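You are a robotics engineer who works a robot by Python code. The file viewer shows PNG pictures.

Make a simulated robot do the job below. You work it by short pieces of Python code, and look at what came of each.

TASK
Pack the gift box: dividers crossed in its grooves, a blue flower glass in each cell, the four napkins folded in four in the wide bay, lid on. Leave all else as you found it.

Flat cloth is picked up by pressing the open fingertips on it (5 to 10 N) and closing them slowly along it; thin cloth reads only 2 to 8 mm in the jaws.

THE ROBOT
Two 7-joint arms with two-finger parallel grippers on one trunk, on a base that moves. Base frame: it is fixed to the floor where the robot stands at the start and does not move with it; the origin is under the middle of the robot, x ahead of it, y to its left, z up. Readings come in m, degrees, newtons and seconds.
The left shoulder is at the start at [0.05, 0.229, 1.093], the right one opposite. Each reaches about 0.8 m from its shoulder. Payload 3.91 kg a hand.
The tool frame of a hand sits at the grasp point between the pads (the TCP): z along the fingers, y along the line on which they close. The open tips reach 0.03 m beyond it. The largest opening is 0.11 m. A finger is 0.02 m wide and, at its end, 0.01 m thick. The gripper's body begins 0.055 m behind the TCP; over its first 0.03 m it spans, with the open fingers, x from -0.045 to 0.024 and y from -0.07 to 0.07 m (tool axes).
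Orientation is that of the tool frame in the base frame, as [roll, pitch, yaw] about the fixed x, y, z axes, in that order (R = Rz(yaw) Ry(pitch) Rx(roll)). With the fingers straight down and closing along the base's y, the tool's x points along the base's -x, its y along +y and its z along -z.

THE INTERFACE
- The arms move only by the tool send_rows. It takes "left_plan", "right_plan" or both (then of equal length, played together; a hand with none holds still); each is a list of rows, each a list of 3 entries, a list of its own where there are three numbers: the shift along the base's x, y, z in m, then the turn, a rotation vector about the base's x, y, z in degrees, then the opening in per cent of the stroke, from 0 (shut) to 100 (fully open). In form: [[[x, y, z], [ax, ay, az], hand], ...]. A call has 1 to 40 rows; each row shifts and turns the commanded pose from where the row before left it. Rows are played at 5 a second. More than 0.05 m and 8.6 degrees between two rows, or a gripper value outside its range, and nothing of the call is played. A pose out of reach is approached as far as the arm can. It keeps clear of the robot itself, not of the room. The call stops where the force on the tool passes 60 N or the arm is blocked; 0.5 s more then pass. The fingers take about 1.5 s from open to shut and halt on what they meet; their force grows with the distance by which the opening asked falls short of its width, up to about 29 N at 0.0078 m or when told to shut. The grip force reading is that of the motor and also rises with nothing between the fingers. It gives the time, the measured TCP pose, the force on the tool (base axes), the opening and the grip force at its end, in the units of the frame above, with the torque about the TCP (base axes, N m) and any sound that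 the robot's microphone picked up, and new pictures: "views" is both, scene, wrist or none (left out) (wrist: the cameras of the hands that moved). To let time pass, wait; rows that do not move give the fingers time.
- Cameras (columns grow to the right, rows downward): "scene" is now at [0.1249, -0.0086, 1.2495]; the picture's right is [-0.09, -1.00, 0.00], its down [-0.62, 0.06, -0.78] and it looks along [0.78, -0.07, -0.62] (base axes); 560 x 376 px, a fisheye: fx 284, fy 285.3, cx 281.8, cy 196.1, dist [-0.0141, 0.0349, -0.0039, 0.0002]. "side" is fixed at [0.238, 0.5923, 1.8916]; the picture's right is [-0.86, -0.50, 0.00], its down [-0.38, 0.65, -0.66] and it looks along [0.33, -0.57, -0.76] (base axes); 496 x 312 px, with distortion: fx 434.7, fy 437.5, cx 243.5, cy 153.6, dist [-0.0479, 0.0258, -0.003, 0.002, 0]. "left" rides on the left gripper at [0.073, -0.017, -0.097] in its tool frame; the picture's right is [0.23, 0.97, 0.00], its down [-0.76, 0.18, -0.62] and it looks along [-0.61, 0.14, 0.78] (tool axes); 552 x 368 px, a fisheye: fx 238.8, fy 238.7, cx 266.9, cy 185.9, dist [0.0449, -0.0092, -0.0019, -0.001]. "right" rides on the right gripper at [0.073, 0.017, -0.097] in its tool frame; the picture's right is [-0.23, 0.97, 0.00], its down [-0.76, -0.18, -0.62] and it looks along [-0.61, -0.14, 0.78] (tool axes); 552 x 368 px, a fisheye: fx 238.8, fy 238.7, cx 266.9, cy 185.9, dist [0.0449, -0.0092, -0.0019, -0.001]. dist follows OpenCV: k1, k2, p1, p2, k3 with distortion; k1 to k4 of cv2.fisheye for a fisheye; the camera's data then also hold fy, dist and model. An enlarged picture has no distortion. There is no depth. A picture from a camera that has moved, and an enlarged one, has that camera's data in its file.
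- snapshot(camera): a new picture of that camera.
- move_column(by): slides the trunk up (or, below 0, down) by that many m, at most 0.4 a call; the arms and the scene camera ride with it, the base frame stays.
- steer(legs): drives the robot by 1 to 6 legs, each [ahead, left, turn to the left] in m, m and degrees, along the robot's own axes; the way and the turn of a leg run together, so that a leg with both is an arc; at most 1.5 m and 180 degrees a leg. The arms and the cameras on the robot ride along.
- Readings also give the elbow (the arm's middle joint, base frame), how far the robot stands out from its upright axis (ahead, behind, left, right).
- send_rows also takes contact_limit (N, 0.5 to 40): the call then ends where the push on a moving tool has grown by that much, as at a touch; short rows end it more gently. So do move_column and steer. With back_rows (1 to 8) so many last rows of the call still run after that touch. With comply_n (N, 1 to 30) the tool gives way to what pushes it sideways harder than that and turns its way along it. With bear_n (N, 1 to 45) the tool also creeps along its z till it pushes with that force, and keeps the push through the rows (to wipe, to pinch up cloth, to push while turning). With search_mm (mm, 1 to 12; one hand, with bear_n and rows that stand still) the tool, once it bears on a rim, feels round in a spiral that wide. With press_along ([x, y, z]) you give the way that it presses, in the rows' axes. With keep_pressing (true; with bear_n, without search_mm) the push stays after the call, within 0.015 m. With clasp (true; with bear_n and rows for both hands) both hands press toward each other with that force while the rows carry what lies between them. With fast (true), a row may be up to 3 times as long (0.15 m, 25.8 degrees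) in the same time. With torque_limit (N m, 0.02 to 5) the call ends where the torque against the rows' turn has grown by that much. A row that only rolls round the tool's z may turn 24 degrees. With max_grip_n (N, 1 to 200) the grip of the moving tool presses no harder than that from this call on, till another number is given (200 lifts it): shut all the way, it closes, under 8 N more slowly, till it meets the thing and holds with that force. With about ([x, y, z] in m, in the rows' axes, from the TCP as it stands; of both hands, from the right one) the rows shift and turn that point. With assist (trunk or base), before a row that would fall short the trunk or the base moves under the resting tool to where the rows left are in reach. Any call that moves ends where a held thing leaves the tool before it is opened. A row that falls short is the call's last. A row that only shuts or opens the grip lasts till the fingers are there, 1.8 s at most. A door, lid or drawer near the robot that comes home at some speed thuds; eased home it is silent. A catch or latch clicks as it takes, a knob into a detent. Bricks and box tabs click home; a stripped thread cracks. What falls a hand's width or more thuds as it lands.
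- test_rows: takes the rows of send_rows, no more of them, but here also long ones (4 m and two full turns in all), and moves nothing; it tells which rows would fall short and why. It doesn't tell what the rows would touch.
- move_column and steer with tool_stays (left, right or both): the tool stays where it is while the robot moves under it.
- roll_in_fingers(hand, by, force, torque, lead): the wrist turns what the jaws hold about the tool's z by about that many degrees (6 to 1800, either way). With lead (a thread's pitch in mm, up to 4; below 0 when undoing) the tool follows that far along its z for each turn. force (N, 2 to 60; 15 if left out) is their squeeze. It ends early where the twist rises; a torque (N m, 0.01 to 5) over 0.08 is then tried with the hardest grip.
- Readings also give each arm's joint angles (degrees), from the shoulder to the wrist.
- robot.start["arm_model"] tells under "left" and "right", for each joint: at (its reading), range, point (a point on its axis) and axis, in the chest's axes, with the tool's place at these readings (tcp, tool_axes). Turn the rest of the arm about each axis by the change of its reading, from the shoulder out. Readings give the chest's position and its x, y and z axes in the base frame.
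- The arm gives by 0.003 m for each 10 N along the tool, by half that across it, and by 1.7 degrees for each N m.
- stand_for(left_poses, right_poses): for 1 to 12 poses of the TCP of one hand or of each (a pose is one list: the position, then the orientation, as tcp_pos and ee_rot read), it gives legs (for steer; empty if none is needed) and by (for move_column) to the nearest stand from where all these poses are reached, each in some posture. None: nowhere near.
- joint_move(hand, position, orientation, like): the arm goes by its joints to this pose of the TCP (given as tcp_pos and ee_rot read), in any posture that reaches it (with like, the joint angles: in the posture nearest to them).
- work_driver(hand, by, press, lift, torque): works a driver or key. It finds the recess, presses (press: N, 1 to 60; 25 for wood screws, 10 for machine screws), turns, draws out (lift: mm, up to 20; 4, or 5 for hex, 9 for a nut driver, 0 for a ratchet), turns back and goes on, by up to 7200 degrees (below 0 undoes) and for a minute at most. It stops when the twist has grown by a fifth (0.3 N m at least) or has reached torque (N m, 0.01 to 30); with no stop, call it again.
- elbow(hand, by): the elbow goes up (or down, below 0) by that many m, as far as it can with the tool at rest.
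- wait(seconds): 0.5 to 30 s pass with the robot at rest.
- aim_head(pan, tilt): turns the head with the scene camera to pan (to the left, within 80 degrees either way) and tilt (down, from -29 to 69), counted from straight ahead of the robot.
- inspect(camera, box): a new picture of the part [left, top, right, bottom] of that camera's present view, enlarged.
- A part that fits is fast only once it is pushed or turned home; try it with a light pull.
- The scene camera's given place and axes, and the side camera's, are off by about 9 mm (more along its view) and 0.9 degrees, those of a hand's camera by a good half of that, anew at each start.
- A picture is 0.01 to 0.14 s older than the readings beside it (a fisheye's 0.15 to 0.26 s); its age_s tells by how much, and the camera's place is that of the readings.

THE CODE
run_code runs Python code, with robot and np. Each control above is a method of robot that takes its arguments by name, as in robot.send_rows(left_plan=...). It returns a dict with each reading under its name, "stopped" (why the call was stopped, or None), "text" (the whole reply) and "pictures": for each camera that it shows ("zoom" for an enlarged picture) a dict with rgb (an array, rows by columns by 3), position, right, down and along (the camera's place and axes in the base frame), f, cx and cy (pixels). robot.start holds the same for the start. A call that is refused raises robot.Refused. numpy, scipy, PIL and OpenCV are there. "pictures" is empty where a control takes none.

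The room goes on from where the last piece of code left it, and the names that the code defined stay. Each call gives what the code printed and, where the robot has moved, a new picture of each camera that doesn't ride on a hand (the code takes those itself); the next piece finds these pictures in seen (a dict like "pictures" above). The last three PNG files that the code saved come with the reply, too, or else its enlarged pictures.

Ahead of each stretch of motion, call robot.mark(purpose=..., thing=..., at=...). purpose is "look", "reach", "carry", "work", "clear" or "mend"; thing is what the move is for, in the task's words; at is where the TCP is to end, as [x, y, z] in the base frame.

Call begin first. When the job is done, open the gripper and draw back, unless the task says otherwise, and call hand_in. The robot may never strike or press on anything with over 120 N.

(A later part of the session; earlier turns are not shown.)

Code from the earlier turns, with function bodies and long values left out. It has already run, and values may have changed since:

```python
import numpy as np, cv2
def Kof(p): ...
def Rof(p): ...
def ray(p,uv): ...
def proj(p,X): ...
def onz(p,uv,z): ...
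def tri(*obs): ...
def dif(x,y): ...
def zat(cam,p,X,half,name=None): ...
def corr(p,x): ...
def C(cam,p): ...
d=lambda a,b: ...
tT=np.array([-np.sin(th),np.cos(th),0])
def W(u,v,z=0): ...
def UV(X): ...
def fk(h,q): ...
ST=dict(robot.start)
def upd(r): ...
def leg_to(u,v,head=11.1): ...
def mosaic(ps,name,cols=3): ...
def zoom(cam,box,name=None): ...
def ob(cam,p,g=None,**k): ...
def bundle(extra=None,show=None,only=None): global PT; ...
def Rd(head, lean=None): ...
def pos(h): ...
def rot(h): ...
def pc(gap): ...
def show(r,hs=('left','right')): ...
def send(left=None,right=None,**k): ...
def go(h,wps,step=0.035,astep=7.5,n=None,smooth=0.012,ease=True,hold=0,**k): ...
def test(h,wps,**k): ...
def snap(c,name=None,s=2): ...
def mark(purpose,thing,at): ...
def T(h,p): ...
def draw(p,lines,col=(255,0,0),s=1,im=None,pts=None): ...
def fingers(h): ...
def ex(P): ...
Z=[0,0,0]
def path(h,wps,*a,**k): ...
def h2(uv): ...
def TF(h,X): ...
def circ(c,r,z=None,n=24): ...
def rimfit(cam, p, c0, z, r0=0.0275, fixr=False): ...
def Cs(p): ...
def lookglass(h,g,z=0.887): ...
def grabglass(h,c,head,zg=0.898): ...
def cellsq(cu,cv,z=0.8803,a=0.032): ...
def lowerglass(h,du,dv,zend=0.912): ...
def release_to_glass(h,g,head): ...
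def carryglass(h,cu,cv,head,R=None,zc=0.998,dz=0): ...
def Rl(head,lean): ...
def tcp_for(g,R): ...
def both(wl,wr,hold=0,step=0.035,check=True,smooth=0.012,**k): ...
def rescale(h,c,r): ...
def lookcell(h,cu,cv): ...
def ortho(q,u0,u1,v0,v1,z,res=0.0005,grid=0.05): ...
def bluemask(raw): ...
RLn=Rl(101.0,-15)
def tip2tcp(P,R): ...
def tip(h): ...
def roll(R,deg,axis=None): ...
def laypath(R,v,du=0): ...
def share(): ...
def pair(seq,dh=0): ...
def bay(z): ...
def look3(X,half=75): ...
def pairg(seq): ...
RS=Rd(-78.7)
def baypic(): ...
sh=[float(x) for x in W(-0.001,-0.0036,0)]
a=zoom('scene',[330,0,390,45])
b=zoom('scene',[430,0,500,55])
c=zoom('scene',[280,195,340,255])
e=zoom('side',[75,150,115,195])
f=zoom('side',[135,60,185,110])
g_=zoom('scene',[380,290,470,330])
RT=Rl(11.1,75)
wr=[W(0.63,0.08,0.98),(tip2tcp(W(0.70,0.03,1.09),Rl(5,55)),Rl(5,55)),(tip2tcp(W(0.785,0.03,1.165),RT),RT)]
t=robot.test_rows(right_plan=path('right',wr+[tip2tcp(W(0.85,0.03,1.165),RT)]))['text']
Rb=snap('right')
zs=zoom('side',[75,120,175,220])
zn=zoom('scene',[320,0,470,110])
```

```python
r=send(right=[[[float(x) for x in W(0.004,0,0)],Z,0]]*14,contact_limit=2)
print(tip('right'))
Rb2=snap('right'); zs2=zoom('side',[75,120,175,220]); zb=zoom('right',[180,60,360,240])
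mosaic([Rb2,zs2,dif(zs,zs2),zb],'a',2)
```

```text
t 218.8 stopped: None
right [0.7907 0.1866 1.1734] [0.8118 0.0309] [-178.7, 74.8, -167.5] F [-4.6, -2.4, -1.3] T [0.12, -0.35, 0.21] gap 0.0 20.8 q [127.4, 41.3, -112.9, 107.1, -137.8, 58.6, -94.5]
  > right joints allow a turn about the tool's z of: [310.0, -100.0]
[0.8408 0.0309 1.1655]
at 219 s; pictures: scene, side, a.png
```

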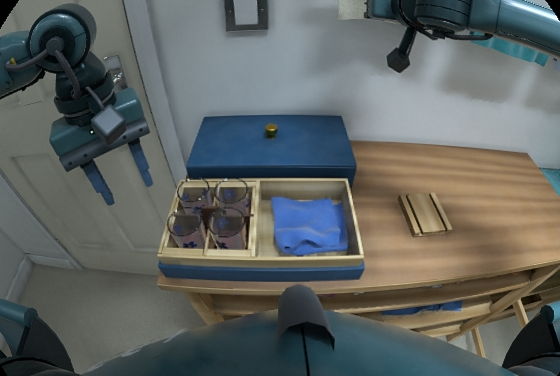

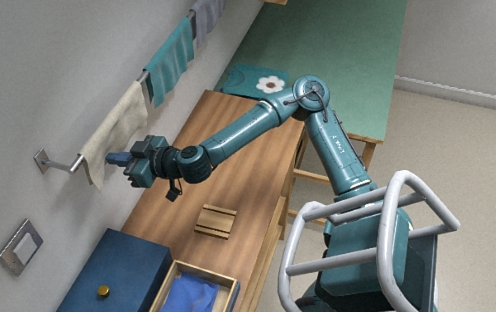

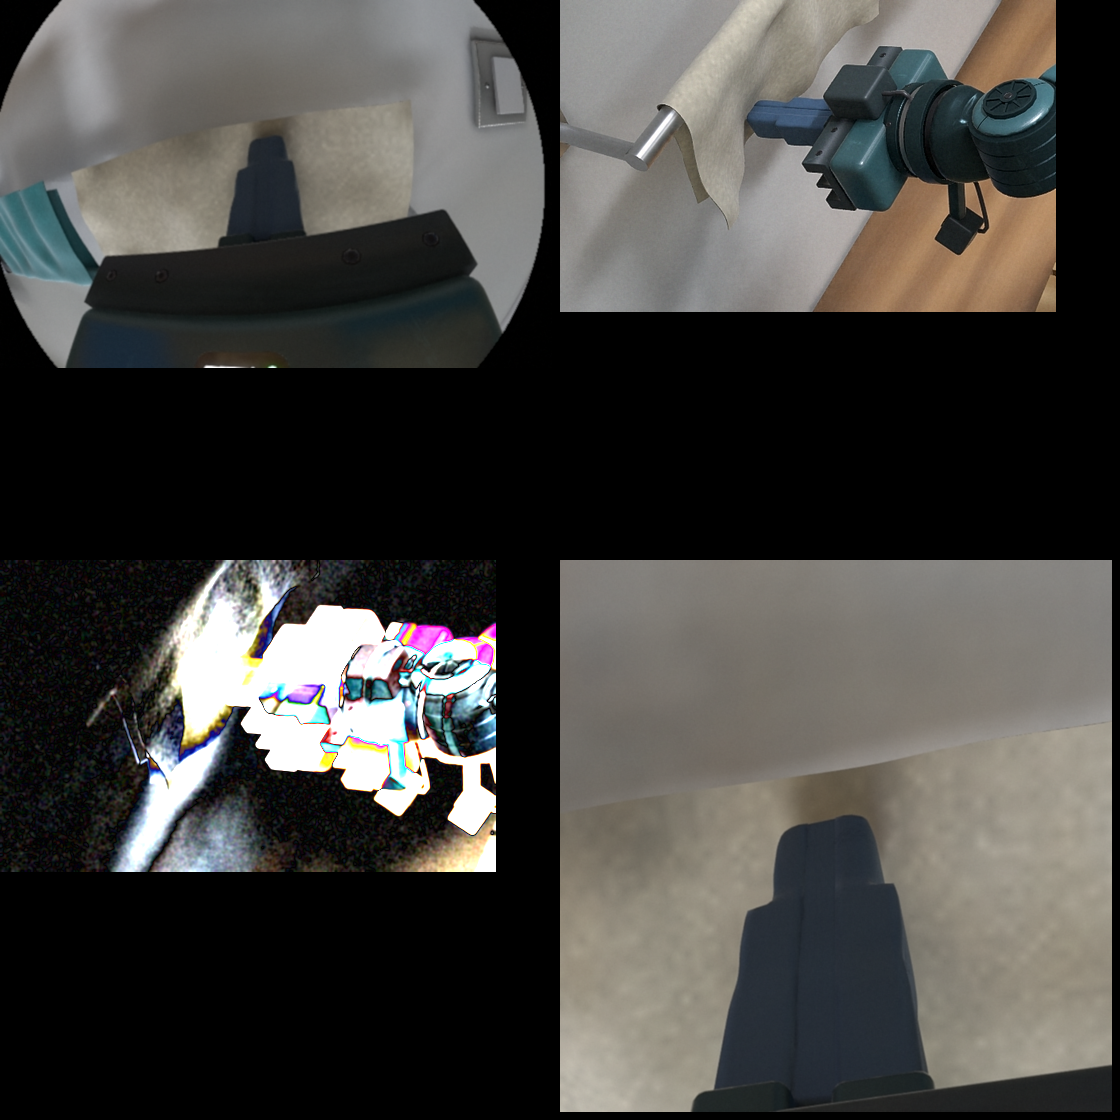

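```python
TILT=35
RLr=roll(Rl(101.1,-15),TILT); RRr=roll(Rl(-78.9,-15),TILT)
vb=UV(np.r_[ST['robot x, y, heading'][:2],0])[1]; print(vb)
mark('reach','cream napkin',tip2tcp(W(0.84,0.10,1.25),RLr))
wr=[pos('right')+W(-0.06,0,0.005),(tip2tcp(W(0.73,vb-0.12,1.24),RRr),RRr,pc(0.04))]
wl=[(tip2tcp(W(0.66,vb+0.16,1.13),roll(Rl(80,-8),20)),roll(Rl(80,-8),20)),(tip2tcp(W(0.73,vb+0.12,1.24),RLr),RLr,pc(0.04))]
both(wl,wr)
r=upd(robot.steer(legs=[leg_to(0.22,-0.02)])); show(r); print(ST['robot x, y, heading'])
r=upd(robot.aim_head(pan=0,tilt=22)); S17=snap('scene','a'); La=snap('left'); Ra=snap('right'); zs=zoom('side',[20,20,220,220])
mosaic([La,Ra,zs],'b',3)
```

```text
0.205991177227575
every row is in reach
t 223.2 stopped: None
left [0.6355 0.4646 1.2637] [0.7131 0.3336] [-144.0, -12.2, -87.7] F [0.1, 0.3, 0.0] T [-0.04, 0.02, -0.03] gap 0.0409 0.1 q [138.0, 36.0, -97.8, 86.1, -70.0, 79.4, -41.1]
right [0.6846 0.2141 1.263 ] [0.713  0.0783] [144.2, -12.1, 109.8] F [-1.8, -0.7, -0.9] T [0.12, -0.27, -0.04] gap 0.0405 0.0 q [132.0, 35.0, -89.2, 85.2, -74.9, 83.7, -40.1]
  > left joints allow a turn about the tool's z of: [130.0, -230.0]
  > right joints allow a turn about the tool's z of: [230.0, -130.0]
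t 225.8 stopped: None
left [0.6866 0.2456 1.2635] [0.721  0.1088] [-144.0, -12.2, -87.7] F [0.3, 0.4, 0.2] T [-0.06, 0.05, -0.04] gap 0.0409 0.1 q [138.0, 36.0, -97.8, 86.0, -69.9, 79.4, -41.2]
right [ 0.7364 -0.0054  1.2633] [ 0.7216 -0.1471] [144.1, -12.0, 109.8] F [-2.0, -0.6, -0.7] T [0.11, -0.29, -0.04] gap 0.0405 0.0 q [132.0, 35.0, -89.2, 85.0, -75.0, 83.7, -40.3]
[0.2226, 0.0213, 10.6]
at 227 s; pictures: scene, side, a.png, b.png
```

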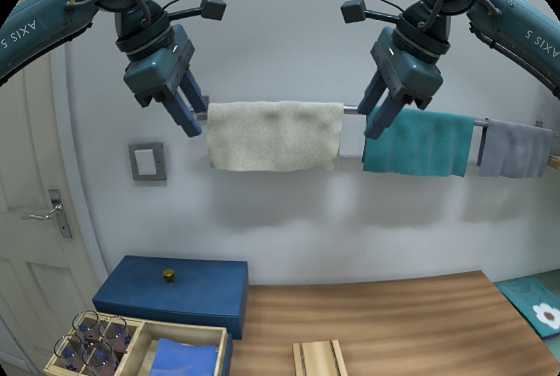

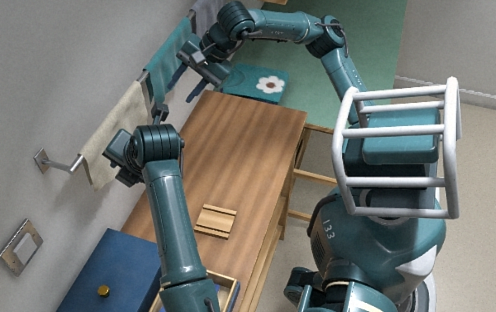

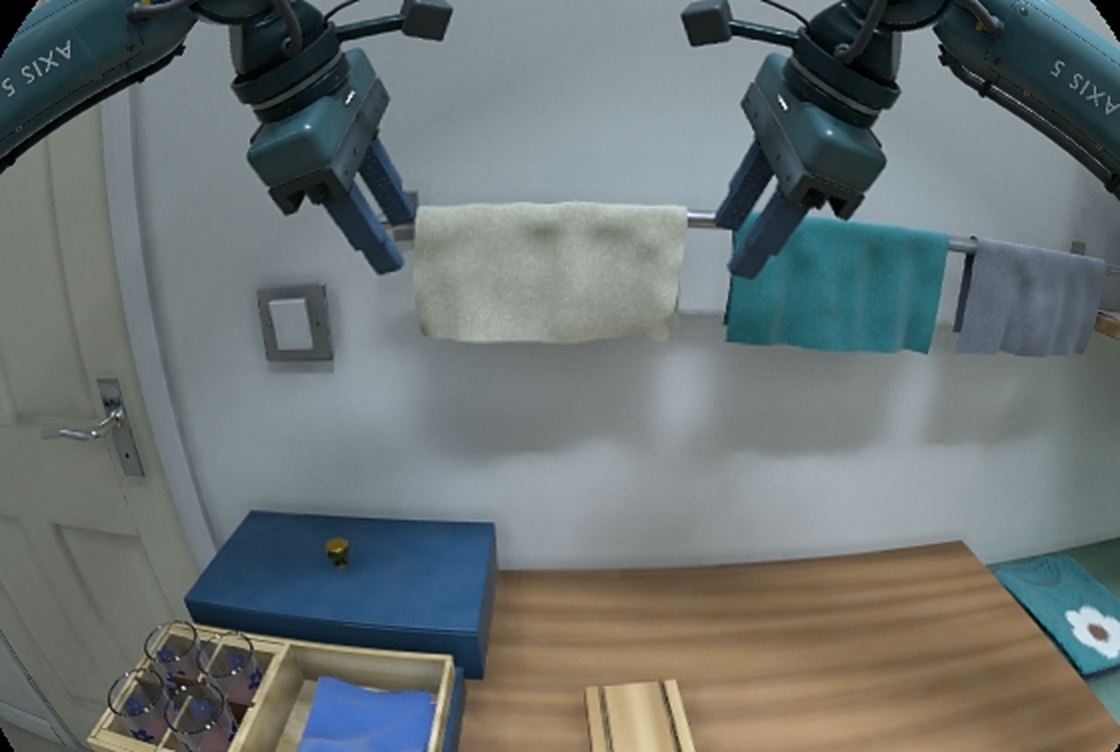

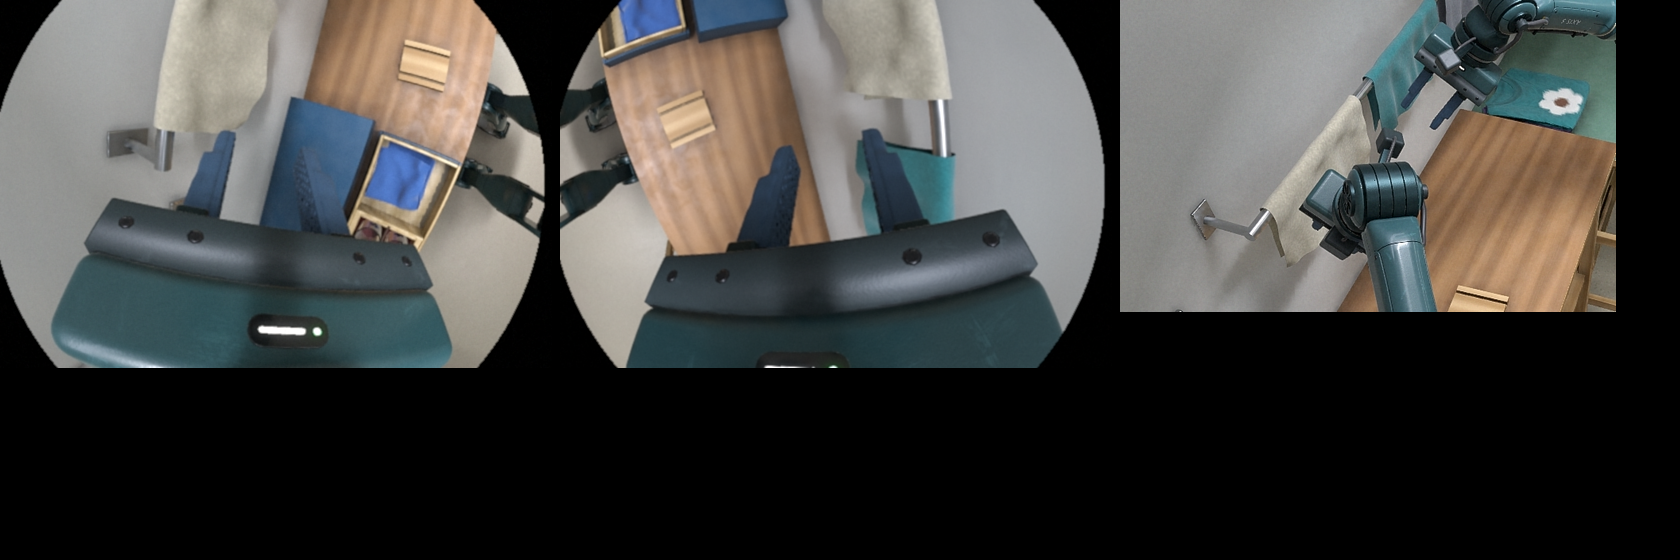

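```python
z1=zoom('left',[125,100,205,180]); z2_=zoom('right',[335,80,415,170]); z3=zoom('scene',[330,90,380,140]); z4=zoom('scene',[185,90,235,140]); z5=zoom('scene',[195,130,355,190]); z6=zoom('scene',[460,90,560,190])
mosaic([z1,z2_,z3,z4,z5,z6],'a',3)
```

```text
at 227 s; pictures: a.png
```

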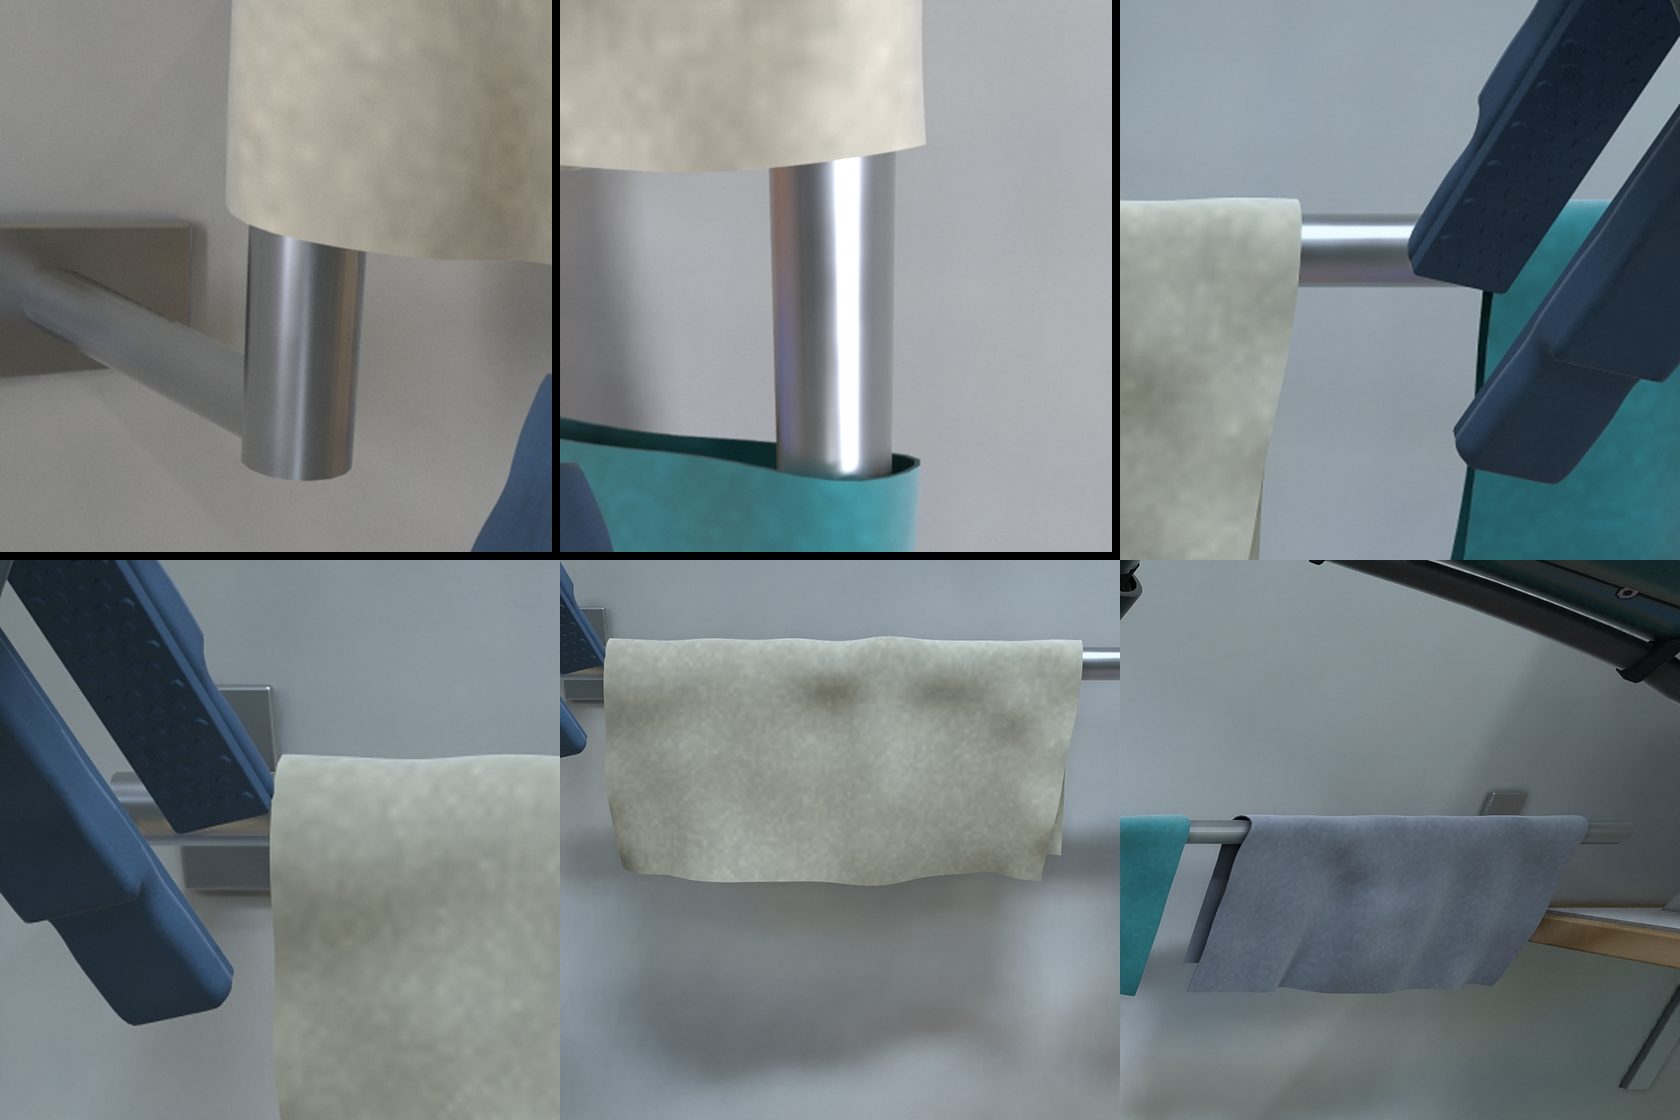

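```python
def line2(q,uv):
    d=UV(ray(q,uv)); o=UV(q['position']); return o,d
def inter(l1,l2):
    (o1,d1),(o2,d2)=l1,l2; t=np.linalg.solve(np.array([[d1[0],-d2[0]],[d1[2],-d2[2]]]),[o2[0]-o1[0],o2[2]-o1[2]]); return o1+d1*t[0],o2+d2*t[1]
ls=line2(C('scene',z3),(230,250)); lL=line2(C('left',z1),(305,260)); lR=line2(C('right',z2_),(272,200))
pL,_=inter(lL,ls); pR,_=inter(lR,ls); print('axis by left',pL,'by right',pR)
for q,a,b,p in [(C('left',z1),(248,260),(363,260),pL),(C('right',z2_),(211,200),(334,200),pR),(C('scene',z3),(230,214),(230,286),pR)]:
    o,da=line2(q,a); _,db=line2(q,b); ang=abs(np.arctan2(da[2],da[0])-np.arctan2(db[2],db[0])); dist=np.hypot(p[0]-o[0],p[2]-o[2]); print('dia',ang*dist,dist)
def onu(q,uv,u):
    o,d=line2(q,uv); return o+d*(u-o[0])/d[0]
ur=(pL[0]+pR[0])/2
print('scene: top',onu(C('scene',z3),(170,198),ur),'right end',onu(C('scene',z3),(181,250),ur-0.01),'left end',onu(C('scene',z4),(272,260),ur-0.01))
print('bottoms front',onu(C('scene',z5),(482,320),ur-0.015),'back',onu(C('scene',z5),(500,294),ur+0.012))
o,d=line2(C('left',z1),(305,243)); print('left cam end',o+d*((pL[0]-0.006)-o[0])/d[0]); o,d=line2(C('right',z2_),(272,160)); print('right cam end',o+d*((pR[0]-0.006)-o[0])/d[0])
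print('grey',onu(C('scene',z6),(132,262),ur-0.01),onu(C('scene',z6),(466,262),ur-0.01),'rail end',onu(C('scene',z6),(512,270),ur),'teal r',onu(C('scene',z6),(68,262),ur-0.01))
```

```text
axis by left [0.8267 0.1142 1.2511] by right [ 0.8378 -0.1316  1.2503]
dia 0.014963234772176391 0.20138239940269162
dia 0.01617030570903019 0.2045209926336066
dia 0.015584658904150402 0.4980485307365852
scene: top [ 0.8322 -0.1235  1.2617] right end [ 0.8222 -0.1247  1.2514] left end [0.8222 0.1074 1.2483]
bottoms front [ 0.8172 -0.1121  1.1434] back [ 0.8442 -0.1262  1.1502]
left cam end [0.8207 0.11   1.2557]
right cam end [ 0.8318 -0.1251  1.2544]
grey [ 0.8222 -0.4411  1.2584] [ 0.8222 -0.6669  1.2592] rail end [ 0.8322 -0.7151  1.2535] teal r [ 0.8222 -0.3979  1.2582]
at 227 s; pictures: none, as the robot has not moved
```

```python
TILT=28
RLr=roll(Rl(101.1,-15),TILT); RRr=roll(Rl(-78.9,-15),TILT)
dn=np.array(W(np.sin(np.radians(TILT)),0,-np.cos(np.radians(TILT))))   # approach direction in the u-z plane
side=np.array(W(np.cos(np.radians(TILT)),0,np.sin(np.radians(TILT))))
AL=W(0.831,0.089,1.2505); AR=W(0.836,-0.105,1.2505)
def rp(A,R,s,gp,off=0): return (tip2tcp(A+dn*s+side*off,R),R,pc(gp))
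test('left',[rp(AL,RLr,-0.05,0.042,-0.02),rp(AL,RLr,0.012,0.04),rp(AL,RLr,-0.03,0.04)]); test('right',[rp(AR,RRr,-0.05,0.042,-0.02),rp(AR,RRr,0.012,0.04),rp(AR,RRr,-0.03,0.04)])
both([rp(AL,RLr,-0.05,0.042,-0.025),rp(AL,RLr,-0.024,0.042)],[rp(AR,RRr,-0.05,0.042,-0.025),rp(AR,RRr,-0.024,0.042)],step=0.025,hold=2)
def railoverlay(h,A):
    q=zoom(h,[190,70,350,230]); L=fingers(h)+[[A+tT*s+side*k*0.0078 for s in(-0.12,0.12)] for k in(-1,1)]
    return q,draw(C(h,q),L)
q1,i1=railoverlay('left',AL); q2,i2=railoverlay('right',AR); zn=zoom('scene',[180,50,380,190])
mosaic([i1,i2,zn],'a',3)
```

```text
every row is in reach
every row is in reach
every row is in reach
t 229.0 stopped: None
left [0.7725 0.2502 1.297 ] [0.8062 0.0968] [-151.0, -13.1, -86.3] F [0.2, 0.5, 0.1] T [-0.06, 0.04, -0.04] gap 0.0409 0.1 q [131.4, 15.2, -96.6, 43.1, -66.0, 90.1, -61.1]
right [0.8177 0.0457 1.2972] [ 0.8112 -0.1126] [151.2, -13.0, 108.3] F [-1.5, -0.2, -0.6] T [0.04, -0.23, -0.05] gap 0.0405 0.0 q [128.4, 8.8, -89.3, 35.9, -72.4, 92.6, -61.6]
  > left_mean force: [0.31, 0.36, 0.05]
  > right_mean force: [-1.22, -0.37, -0.35]
  > left joints allow a turn about the tool's z of: [110.0, -240.0]
  > right joints allow a turn about the tool's z of: [240.0, -110.0]
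at 229 s; pictures: scene, side, a.png
```

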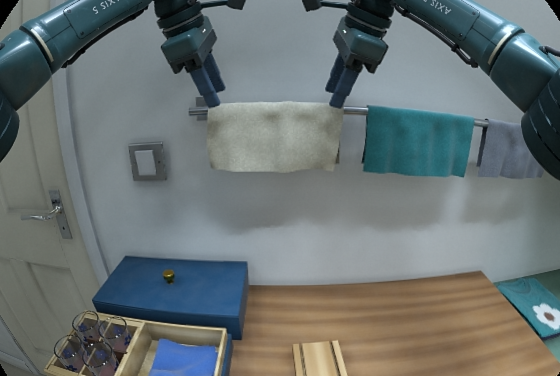

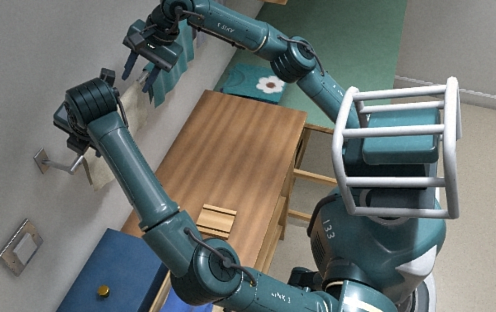

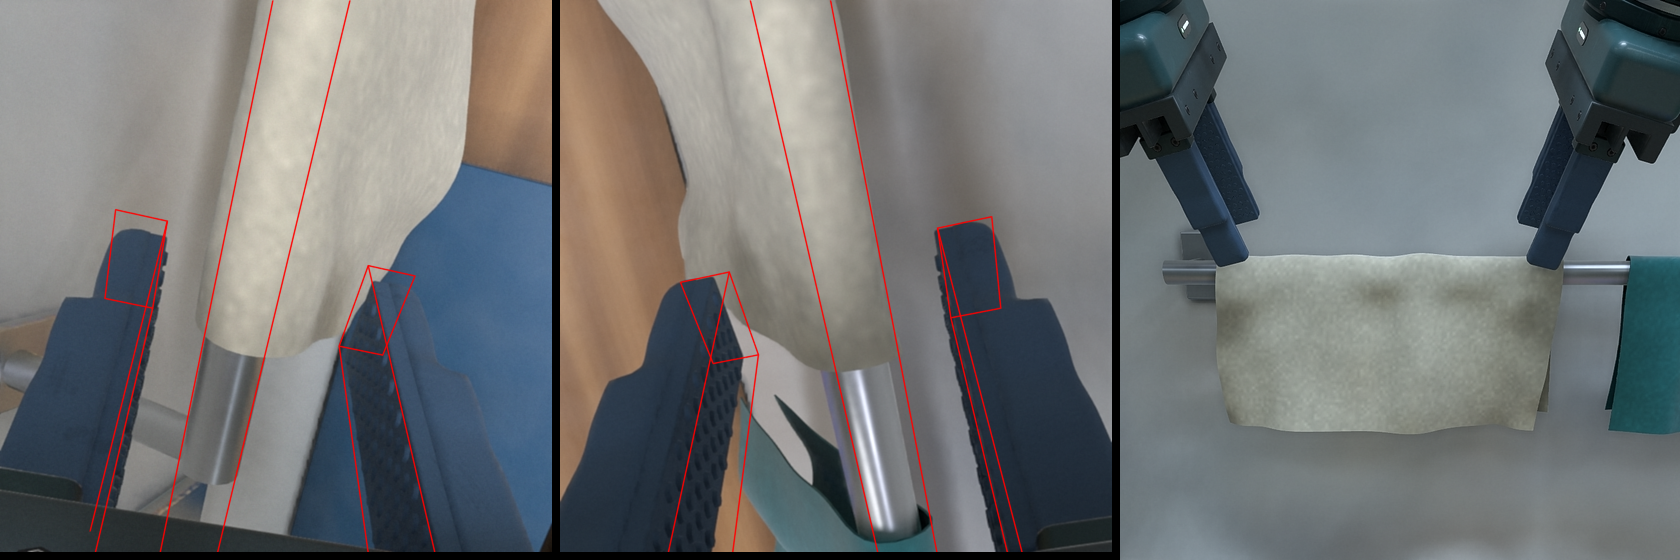

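```python
AR=AR-side*0.001
both([rp(AL,RLr,0.005,0.036)],[rp(AR,RRr,0.005,0.036)],step=0.01)
F0={h:np.array(ST[h+'_force']) for h in('left','right')}
r=send(left=[[Z,Z,0],[Z,Z,0]],right=[[Z,Z,0],[Z,Z,0]],max_grip_n=8)
for h in F0: F=np.array(ST[h+'_force'])-F0[h]; print(h,'side',F@side,'along',F@dn)
q1,i1=railoverlay('left',AL); q2,i2=railoverlay('right',AR); zn=zoom('scene',[180,50,380,190])
mosaic([q1,q2,zn],'a',3)
```

```text
every row is in reach
t 230.4 stopped: None
left [0.7858 0.2524 1.2717] [0.8197 0.0964] [-151.6, -13.2, -85.7] F [0.1, 0.4, 0.0] T [-0.06, 0.03, -0.03] gap 0.0349 0.0 q [128.9, 16.0, -97.1, 45.0, -66.8, 87.6, -60.3]
right [0.8297 0.0473 1.271 ] [ 0.8233 -0.1133] [151.1, -13.5, 108.3] F [-1.2, -0.5, -0.3] T [0.07, -0.18, -0.03] gap 0.0362 0.0 q [125.6, 11.2, -89.6, 40.7, -73.1, 89.1, -59.9]
  > left joints allow a turn about the tool's z of: [110.0, -240.0]
  > right joints allow a turn about the tool's z of: [240.0, -110.0]
t 232.4 stopped: None
left [0.7859 0.2529 1.2724] [0.8199 0.0969] [-151.3, -13.2, -85.6] F [2.9, 1.0, 0.9] T [-0.04, -0.04, -0.04] gap 0.0184 7.9 q [129.0, 16.2, -97.1, 45.3, -67.0, 87.4, -60.2]
right [0.8301 0.0474 1.2711] [ 0.8237 -0.1133] [151.1, -13.5, 108.3] F [-1.4, -2.1, -0.1] T [0.04, -0.17, -0.05] gap 0.0183 7.6 q [125.7, 11.1, -89.6, 40.5, -73.1, 89.1, -59.9]
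  > left_mean force: [1.17, 0.63, 0.5]
  > right_mean force: [-1.23, -0.71, -0.1]
  > left joints allow a turn about the tool's z of: [110.0, -240.0]
  > right joints allow a turn about the tool's z of: [240.0, -110.0]
left side 2.9505204782310264 along 0.5495065209656382
right side -0.3513705776216641 along -0.4133410602675884
at 232 s; pictures: scene, side, a.png
```

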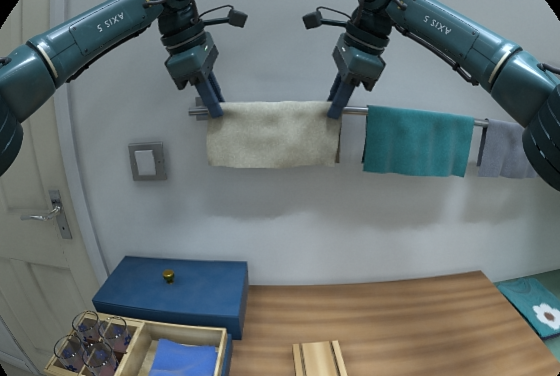

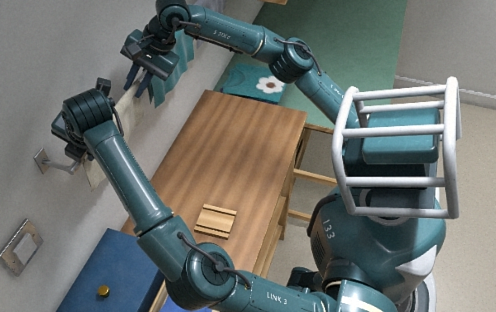

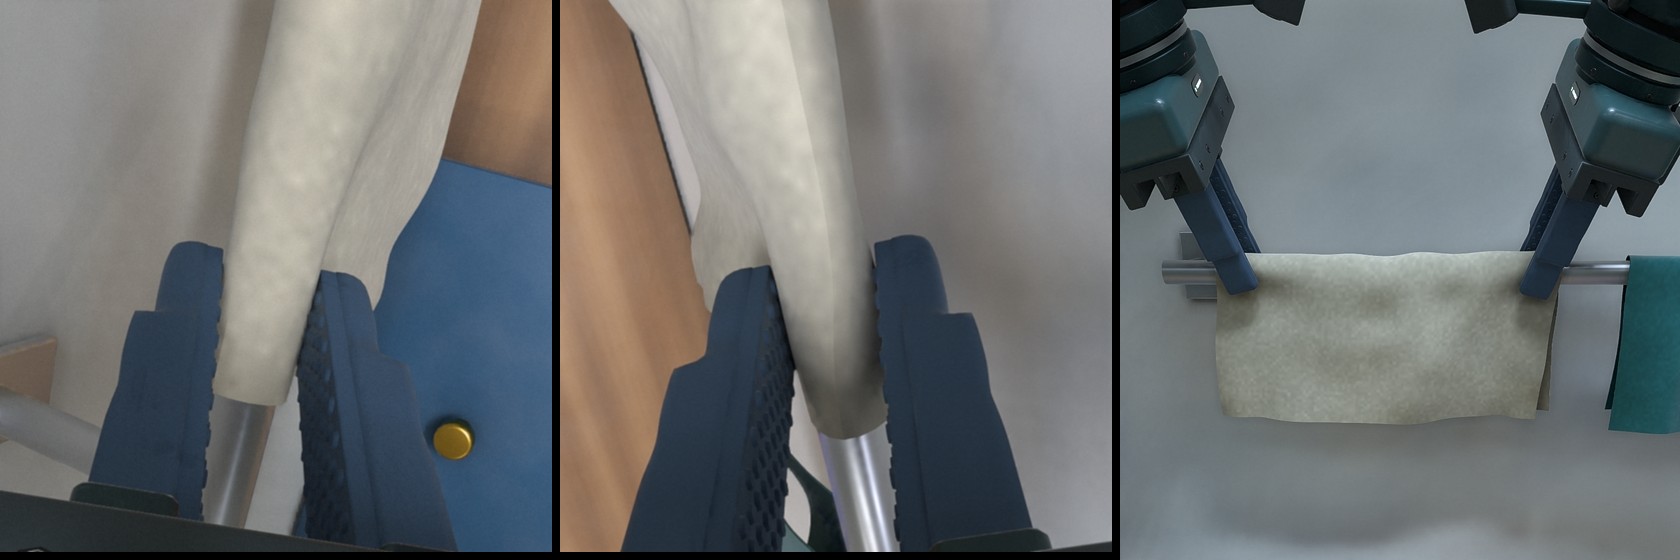

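```python
mark('work','cream napkin',pos('left')-dn*0.02)
up=[float(x) for x in -dn*0.0014]
rows=[[up,Z,0]]*12+[[Z,Z,0]]*3
r=send(left=rows,right=rows,max_grip_n=10)
for h in F0: F=np.array(ST[h+'_force'])-F0[h]; print(h,'side',F@side,'along',F@dn)
q1,i1=railoverlay('left',AL); q2,i2=railoverlay('right',AR); zn=zoom('scene',[180,50,380,190])
mosaic([q1,q2,zn],'a',3)
```

```text
t 236.0 stopped: None
left [0.776  0.2506 1.2888] [0.8097 0.0965] [-151.6, -13.3, -85.7] F [-2.5, -0.7, 2.3] T [-0.09, 0.09, -0.01] gap 0.0029 10.1 q [130.3, 15.1, -96.5, 43.1, -66.4, 89.8, -60.7]
right [0.821  0.046  1.2881] [ 0.8145 -0.1129] [151.0, -13.6, 108.4] F [-3.2, -0.6, 3.3] T [0.11, -0.26, -0.03] gap 0.0024 8.8 q [127.2, 10.0, -89.1, 38.1, -72.7, 91.1, -60.7]
  > left_mean force: [-3.5, -0.36, 2.24]
  > right_mean force: [-2.9, -0.57, 3.04]
  > left joints allow a turn about the tool's z of: [110.0, -240.0]
  > right joints allow a turn about the tool's z of: [240.0, -110.0]
left side -1.3599188816620191 along -3.327992812259016
right side -0.05976104578659839 along -4.109027694171228
at 236 s; pictures: scene, side, a.png
```

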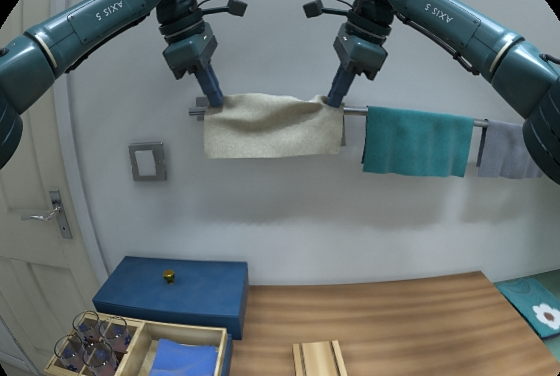

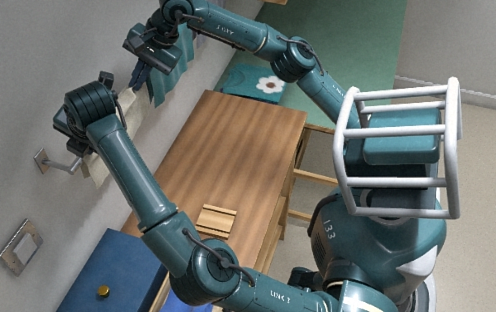

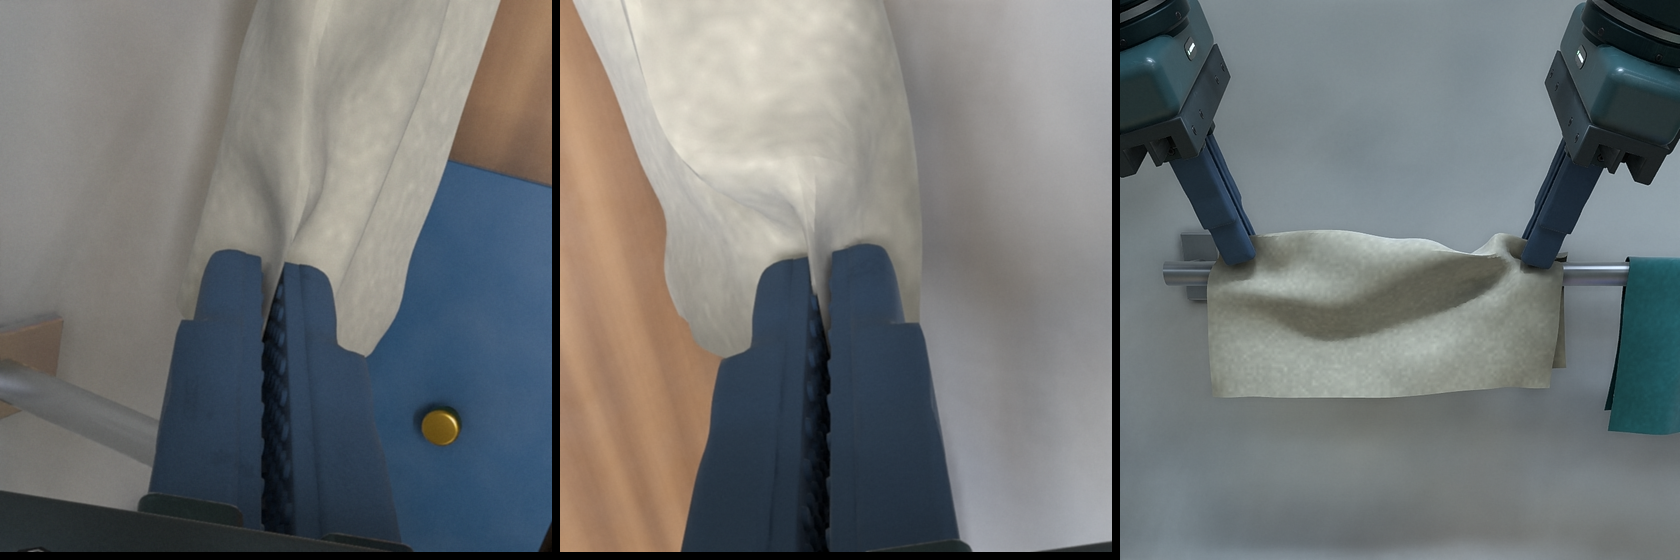

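```python
r=send(left=[[Z,Z,0]],right=[[Z,Z,0]],max_grip_n=200)
mark('carry','cream napkin',tip2tcp(W(0.70,-0.17,0.95),RLn))
def sbs(seq,vl,vr):
    RL0=Rl(101.1,-15); RR0=Rl(-78.9,-15)
    return ([(tip2tcp(W(u,vl,z),roll(RL0,a)),roll(RL0,a),0) for u,z,a in seq],[(tip2tcp(W(u,vr,z),roll(RR0,a)),roll(RR0,a),0) for u,z,a in seq])
wl,wr=sbs([(0.805,1.30,28),(0.76,1.335,28),(0.715,1.325,22),(0.70,1.25,15),(0.70,1.08,0)],0.0905,-0.1065)
both(wl,wr,step=0.022,hold=2)
La=snap('left'); Ra=snap('right'); S=snap('scene'); zn=zat('scene',S,W(0.70,-0.01,1.03),100)
mosaic([La,Ra,zn],'a',3)
```

```text
t 237.3 stopped: None
left [0.7759 0.2504 1.2896] [0.8096 0.0963] [-151.6, -13.3, -85.7] F [-3.9, -0.4, 3.1] T [-0.07, 0.1, -0.01] gap 0.0023 28.8 q [130.3, 14.9, -96.5, 42.7, -66.4, 89.9, -60.9]
right [0.8207 0.046  1.288 ] [ 0.8142 -0.1129] [150.7, -13.6, 108.5] F [-2.9, -1.0, 3.3] T [0.1, -0.27, -0.03] gap 0.0022 29.3 q [127.2, 10.3, -89.0, 38.7, -72.8, 90.8, -60.4]
  > left_mean force: [-3.54, -0.56, 2.9]
  > right_mean force: [-2.96, -0.79, 3.14]
  > left joints allow a turn about the tool's z of: [110.0, -240.0]
  > right joints allow a turn about the tool's z of: [240.0, -110.0]
every row is in reach
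t 242.4 stopped: None
left [0.6702 0.232  1.1055] [0.7023 0.0986] [-179.9, -15.0, -78.9] F [0.2, 0.5, -0.2] T [-0.05, 0.01, -0.01] gap 0.0022 29.0 q [121.6, 34.1, -101.1, 84.8, -55.4, 87.6, -38.7]
right [0.7113 0.0237 1.1064] [ 0.7026 -0.1137] [-179.8, -14.6, 101.2] F [0.4, 0.1, -0.7] T [0.02, 0.02, 0.03] gap 0.0022 29.8 q [115.1, 29.6, -91.6, 82.3, -60.8, 91.6, -34.6]
  > left_mean force: [0.23, 0.59, -0.12]
  > right_mean force: [0.41, 0.24, -0.71]
  > left joints allow a turn about the tool's z of: [140.0, -230.0]
  > right joints allow a turn about the tool's z of: [230.0, -140.0]
at 242 s; pictures: scene, side, a.png
```

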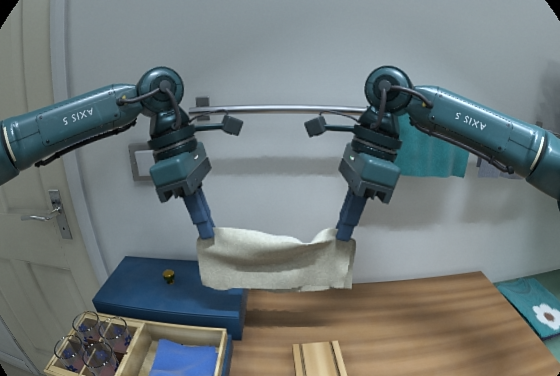

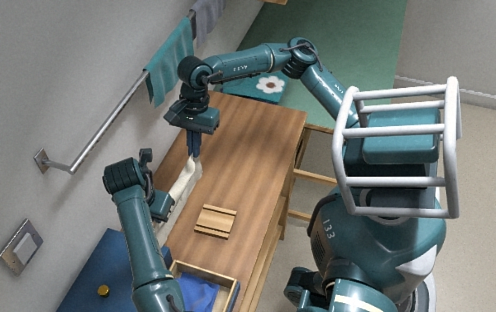

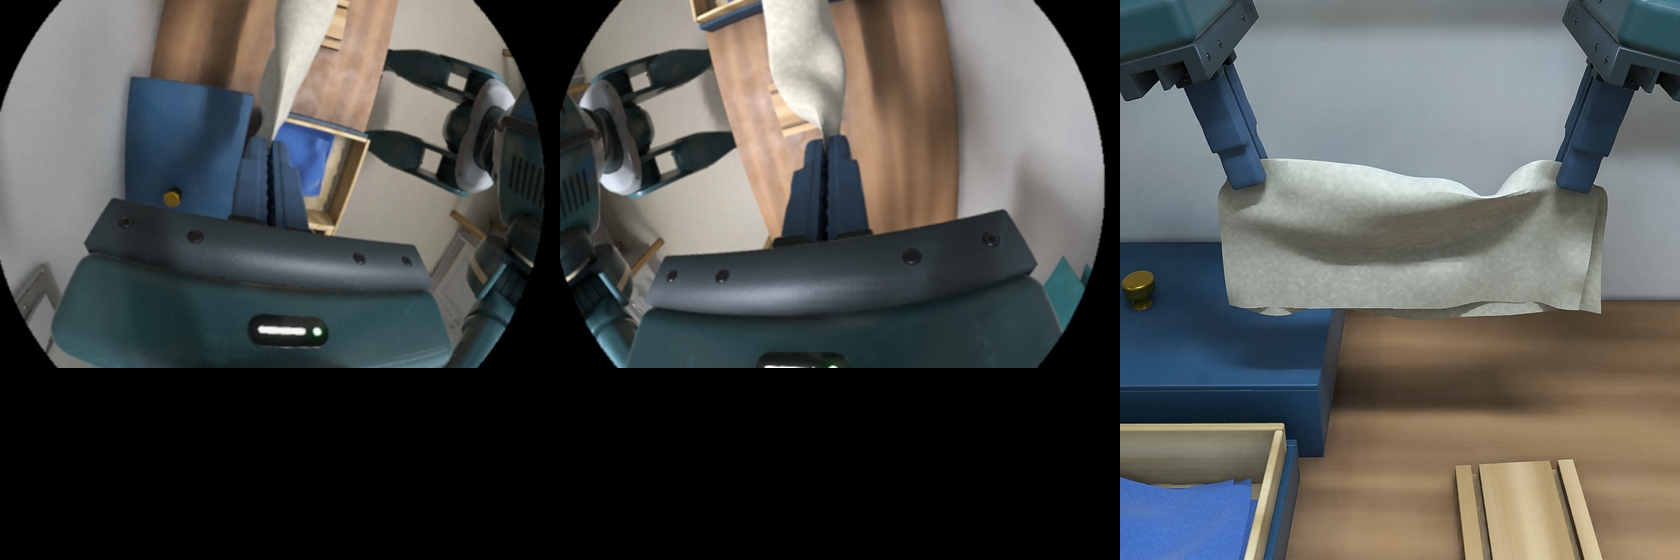

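```python
r=upd(robot.steer(legs=[leg_to(0.215,-0.285)])); print(ST['robot x, y, heading'],tip('left'),tip('right'))
r=upd(robot.aim_head(pan=0,tilt=48))
F0={h:np.array(ST[h+'_force']) for h in('left','right')}
VL,VR=-0.2075,-0.4115
wl,wr=sbs([(0.705,0.96,0)],VL,VR)
both(wl,wr,step=0.025,hold=2)
for h in F0: print(h,UV(np.array(ST[h+'_force'])-F0[h]))
La=snap('left'); Ra=snap('right'); S=snap('scene'); zn=zat('scene',S,W(0.70,-0.31,0.91),85)
mosaic([La,Ra,zn],'a',3)
```

```text
[0.2641, -0.2356, 11.2] [ 0.6942 -0.1657  1.0768] [ 0.6965 -0.363   1.0777]
every row is in reach
t 248.3 stopped: None
left [ 0.7302 -0.0607  0.989 ] [ 0.7049 -0.2001] [-179.9, -15.0, -78.8] F [0.3, 0.5, 0.1] T [-0.09, 0.01, -0.02] gap 0.0022 29.3 q [111.2, 30.0, -106.0, 89.6, -63.1, 72.9, -35.4]
right [ 0.7726 -0.2753  0.9885] [ 0.7051 -0.4189] [179.9, -15.2, 100.9] F [0.2, 0.5, -0.7] T [-0.01, -0.01, 0.03] gap 0.0022 29.2 q [104.0, 40.2, -95.9, 92.6, -69.9, 80.6, -37.9]
  > left_mean force: [0.31, 0.36, -0.25]
  > right_mean force: [0.39, 0.4, -0.78]
  > left joints allow a turn about the tool's z of: [140.0, -230.0]
  > right joints allow a turn about the tool's z of: [230.0, -130.0]
left [ 0.177  -0.1366  0.2   ]
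right [-0.1578  0.2348  0.    ]
at 248 s; pictures: scene, side, a.png
```

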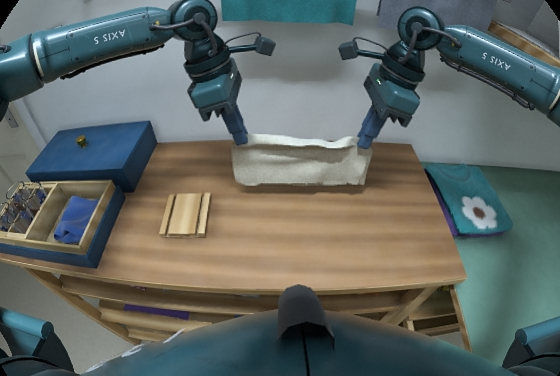

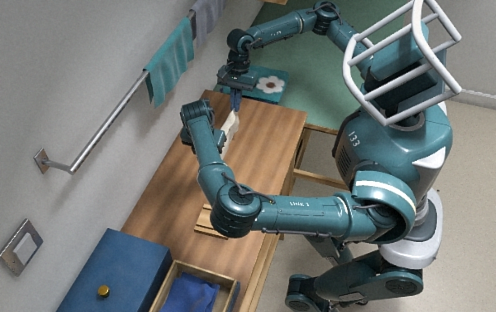

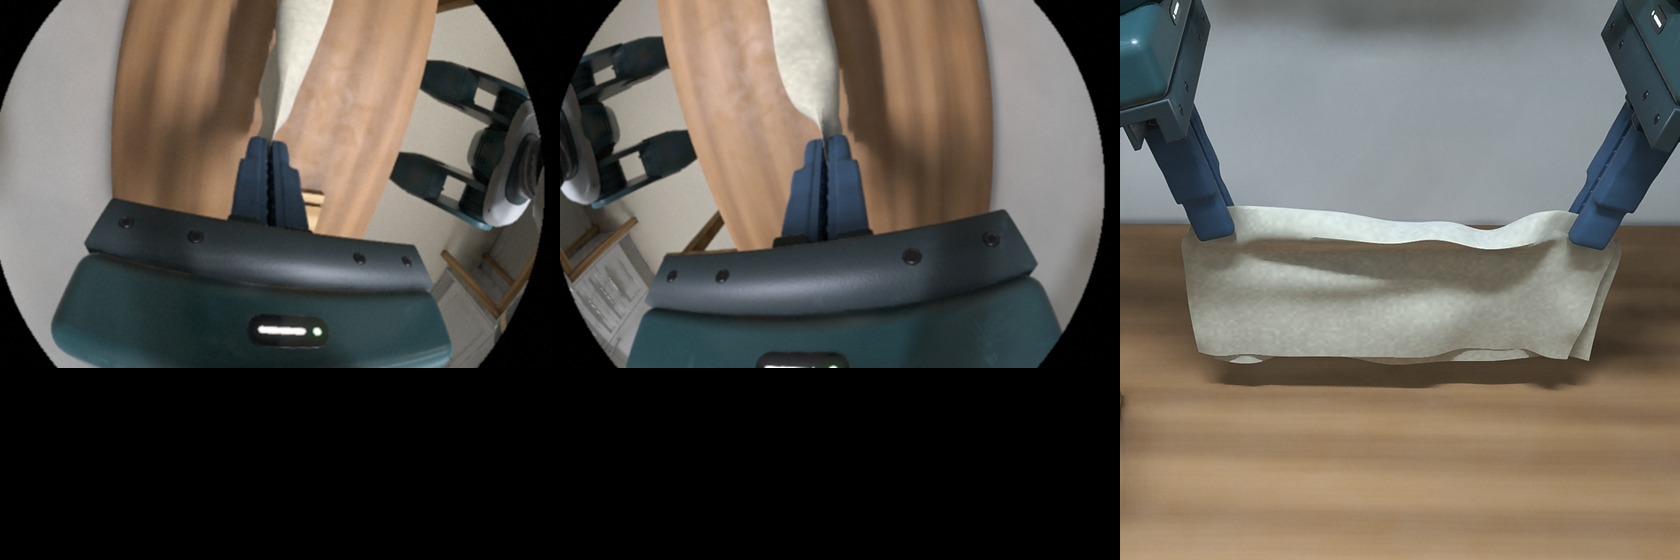

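```python
def laydown(vl,vr,thing):
    mark('work',thing,tip2tcp(W(0.575,vl,0.832),roll(RLn,22)))
    wl,wr=sbs([(0.695,0.928,2),(0.642,0.883,11),(0.596,0.845,20),(0.575,0.832,22)],vl,vr)
    both(wl,wr,step=0.016,hold=1)
laydown(VL+0.001,VR-0.001,'cream napkin')
La=snap('left'); Ra=snap('right'); S=snap('scene'); zn=zat('scene',S,W(0.62,-0.31,0.83),85)
mosaic([La,Ra,zn],'a',3)
```

```text
every row is in reach
t 251.9 stopped: None
left [ 0.5915 -0.0868  0.8588] [ 0.5637 -0.1991] [-157.3, -13.8, -84.5] F [0.7, 0.0, 0.3] T [-0.05, 0.07, -0.03] gap 0.0022 29.4 q [105.0, 37.5, -121.2, 136.8, -125.9, 56.6, 18.1]
right [ 0.6341 -0.304   0.8593] [ 0.5637 -0.4204] [157.3, -13.8, 106.9] F [-0.8, 0.4, -0.2] T [0.02, -0.09, -0.03] gap 0.0022 28.4 q [93.4, 56.6, -110.5, 140.3, -125.1, 61.5, 0.0]
  > left joints allow a turn about the tool's z of: [220.0, -220.0]
  > right joints allow a turn about the tool's z of: [180.0, -190.0]
at 252 s; pictures: scene, side, a.png
```

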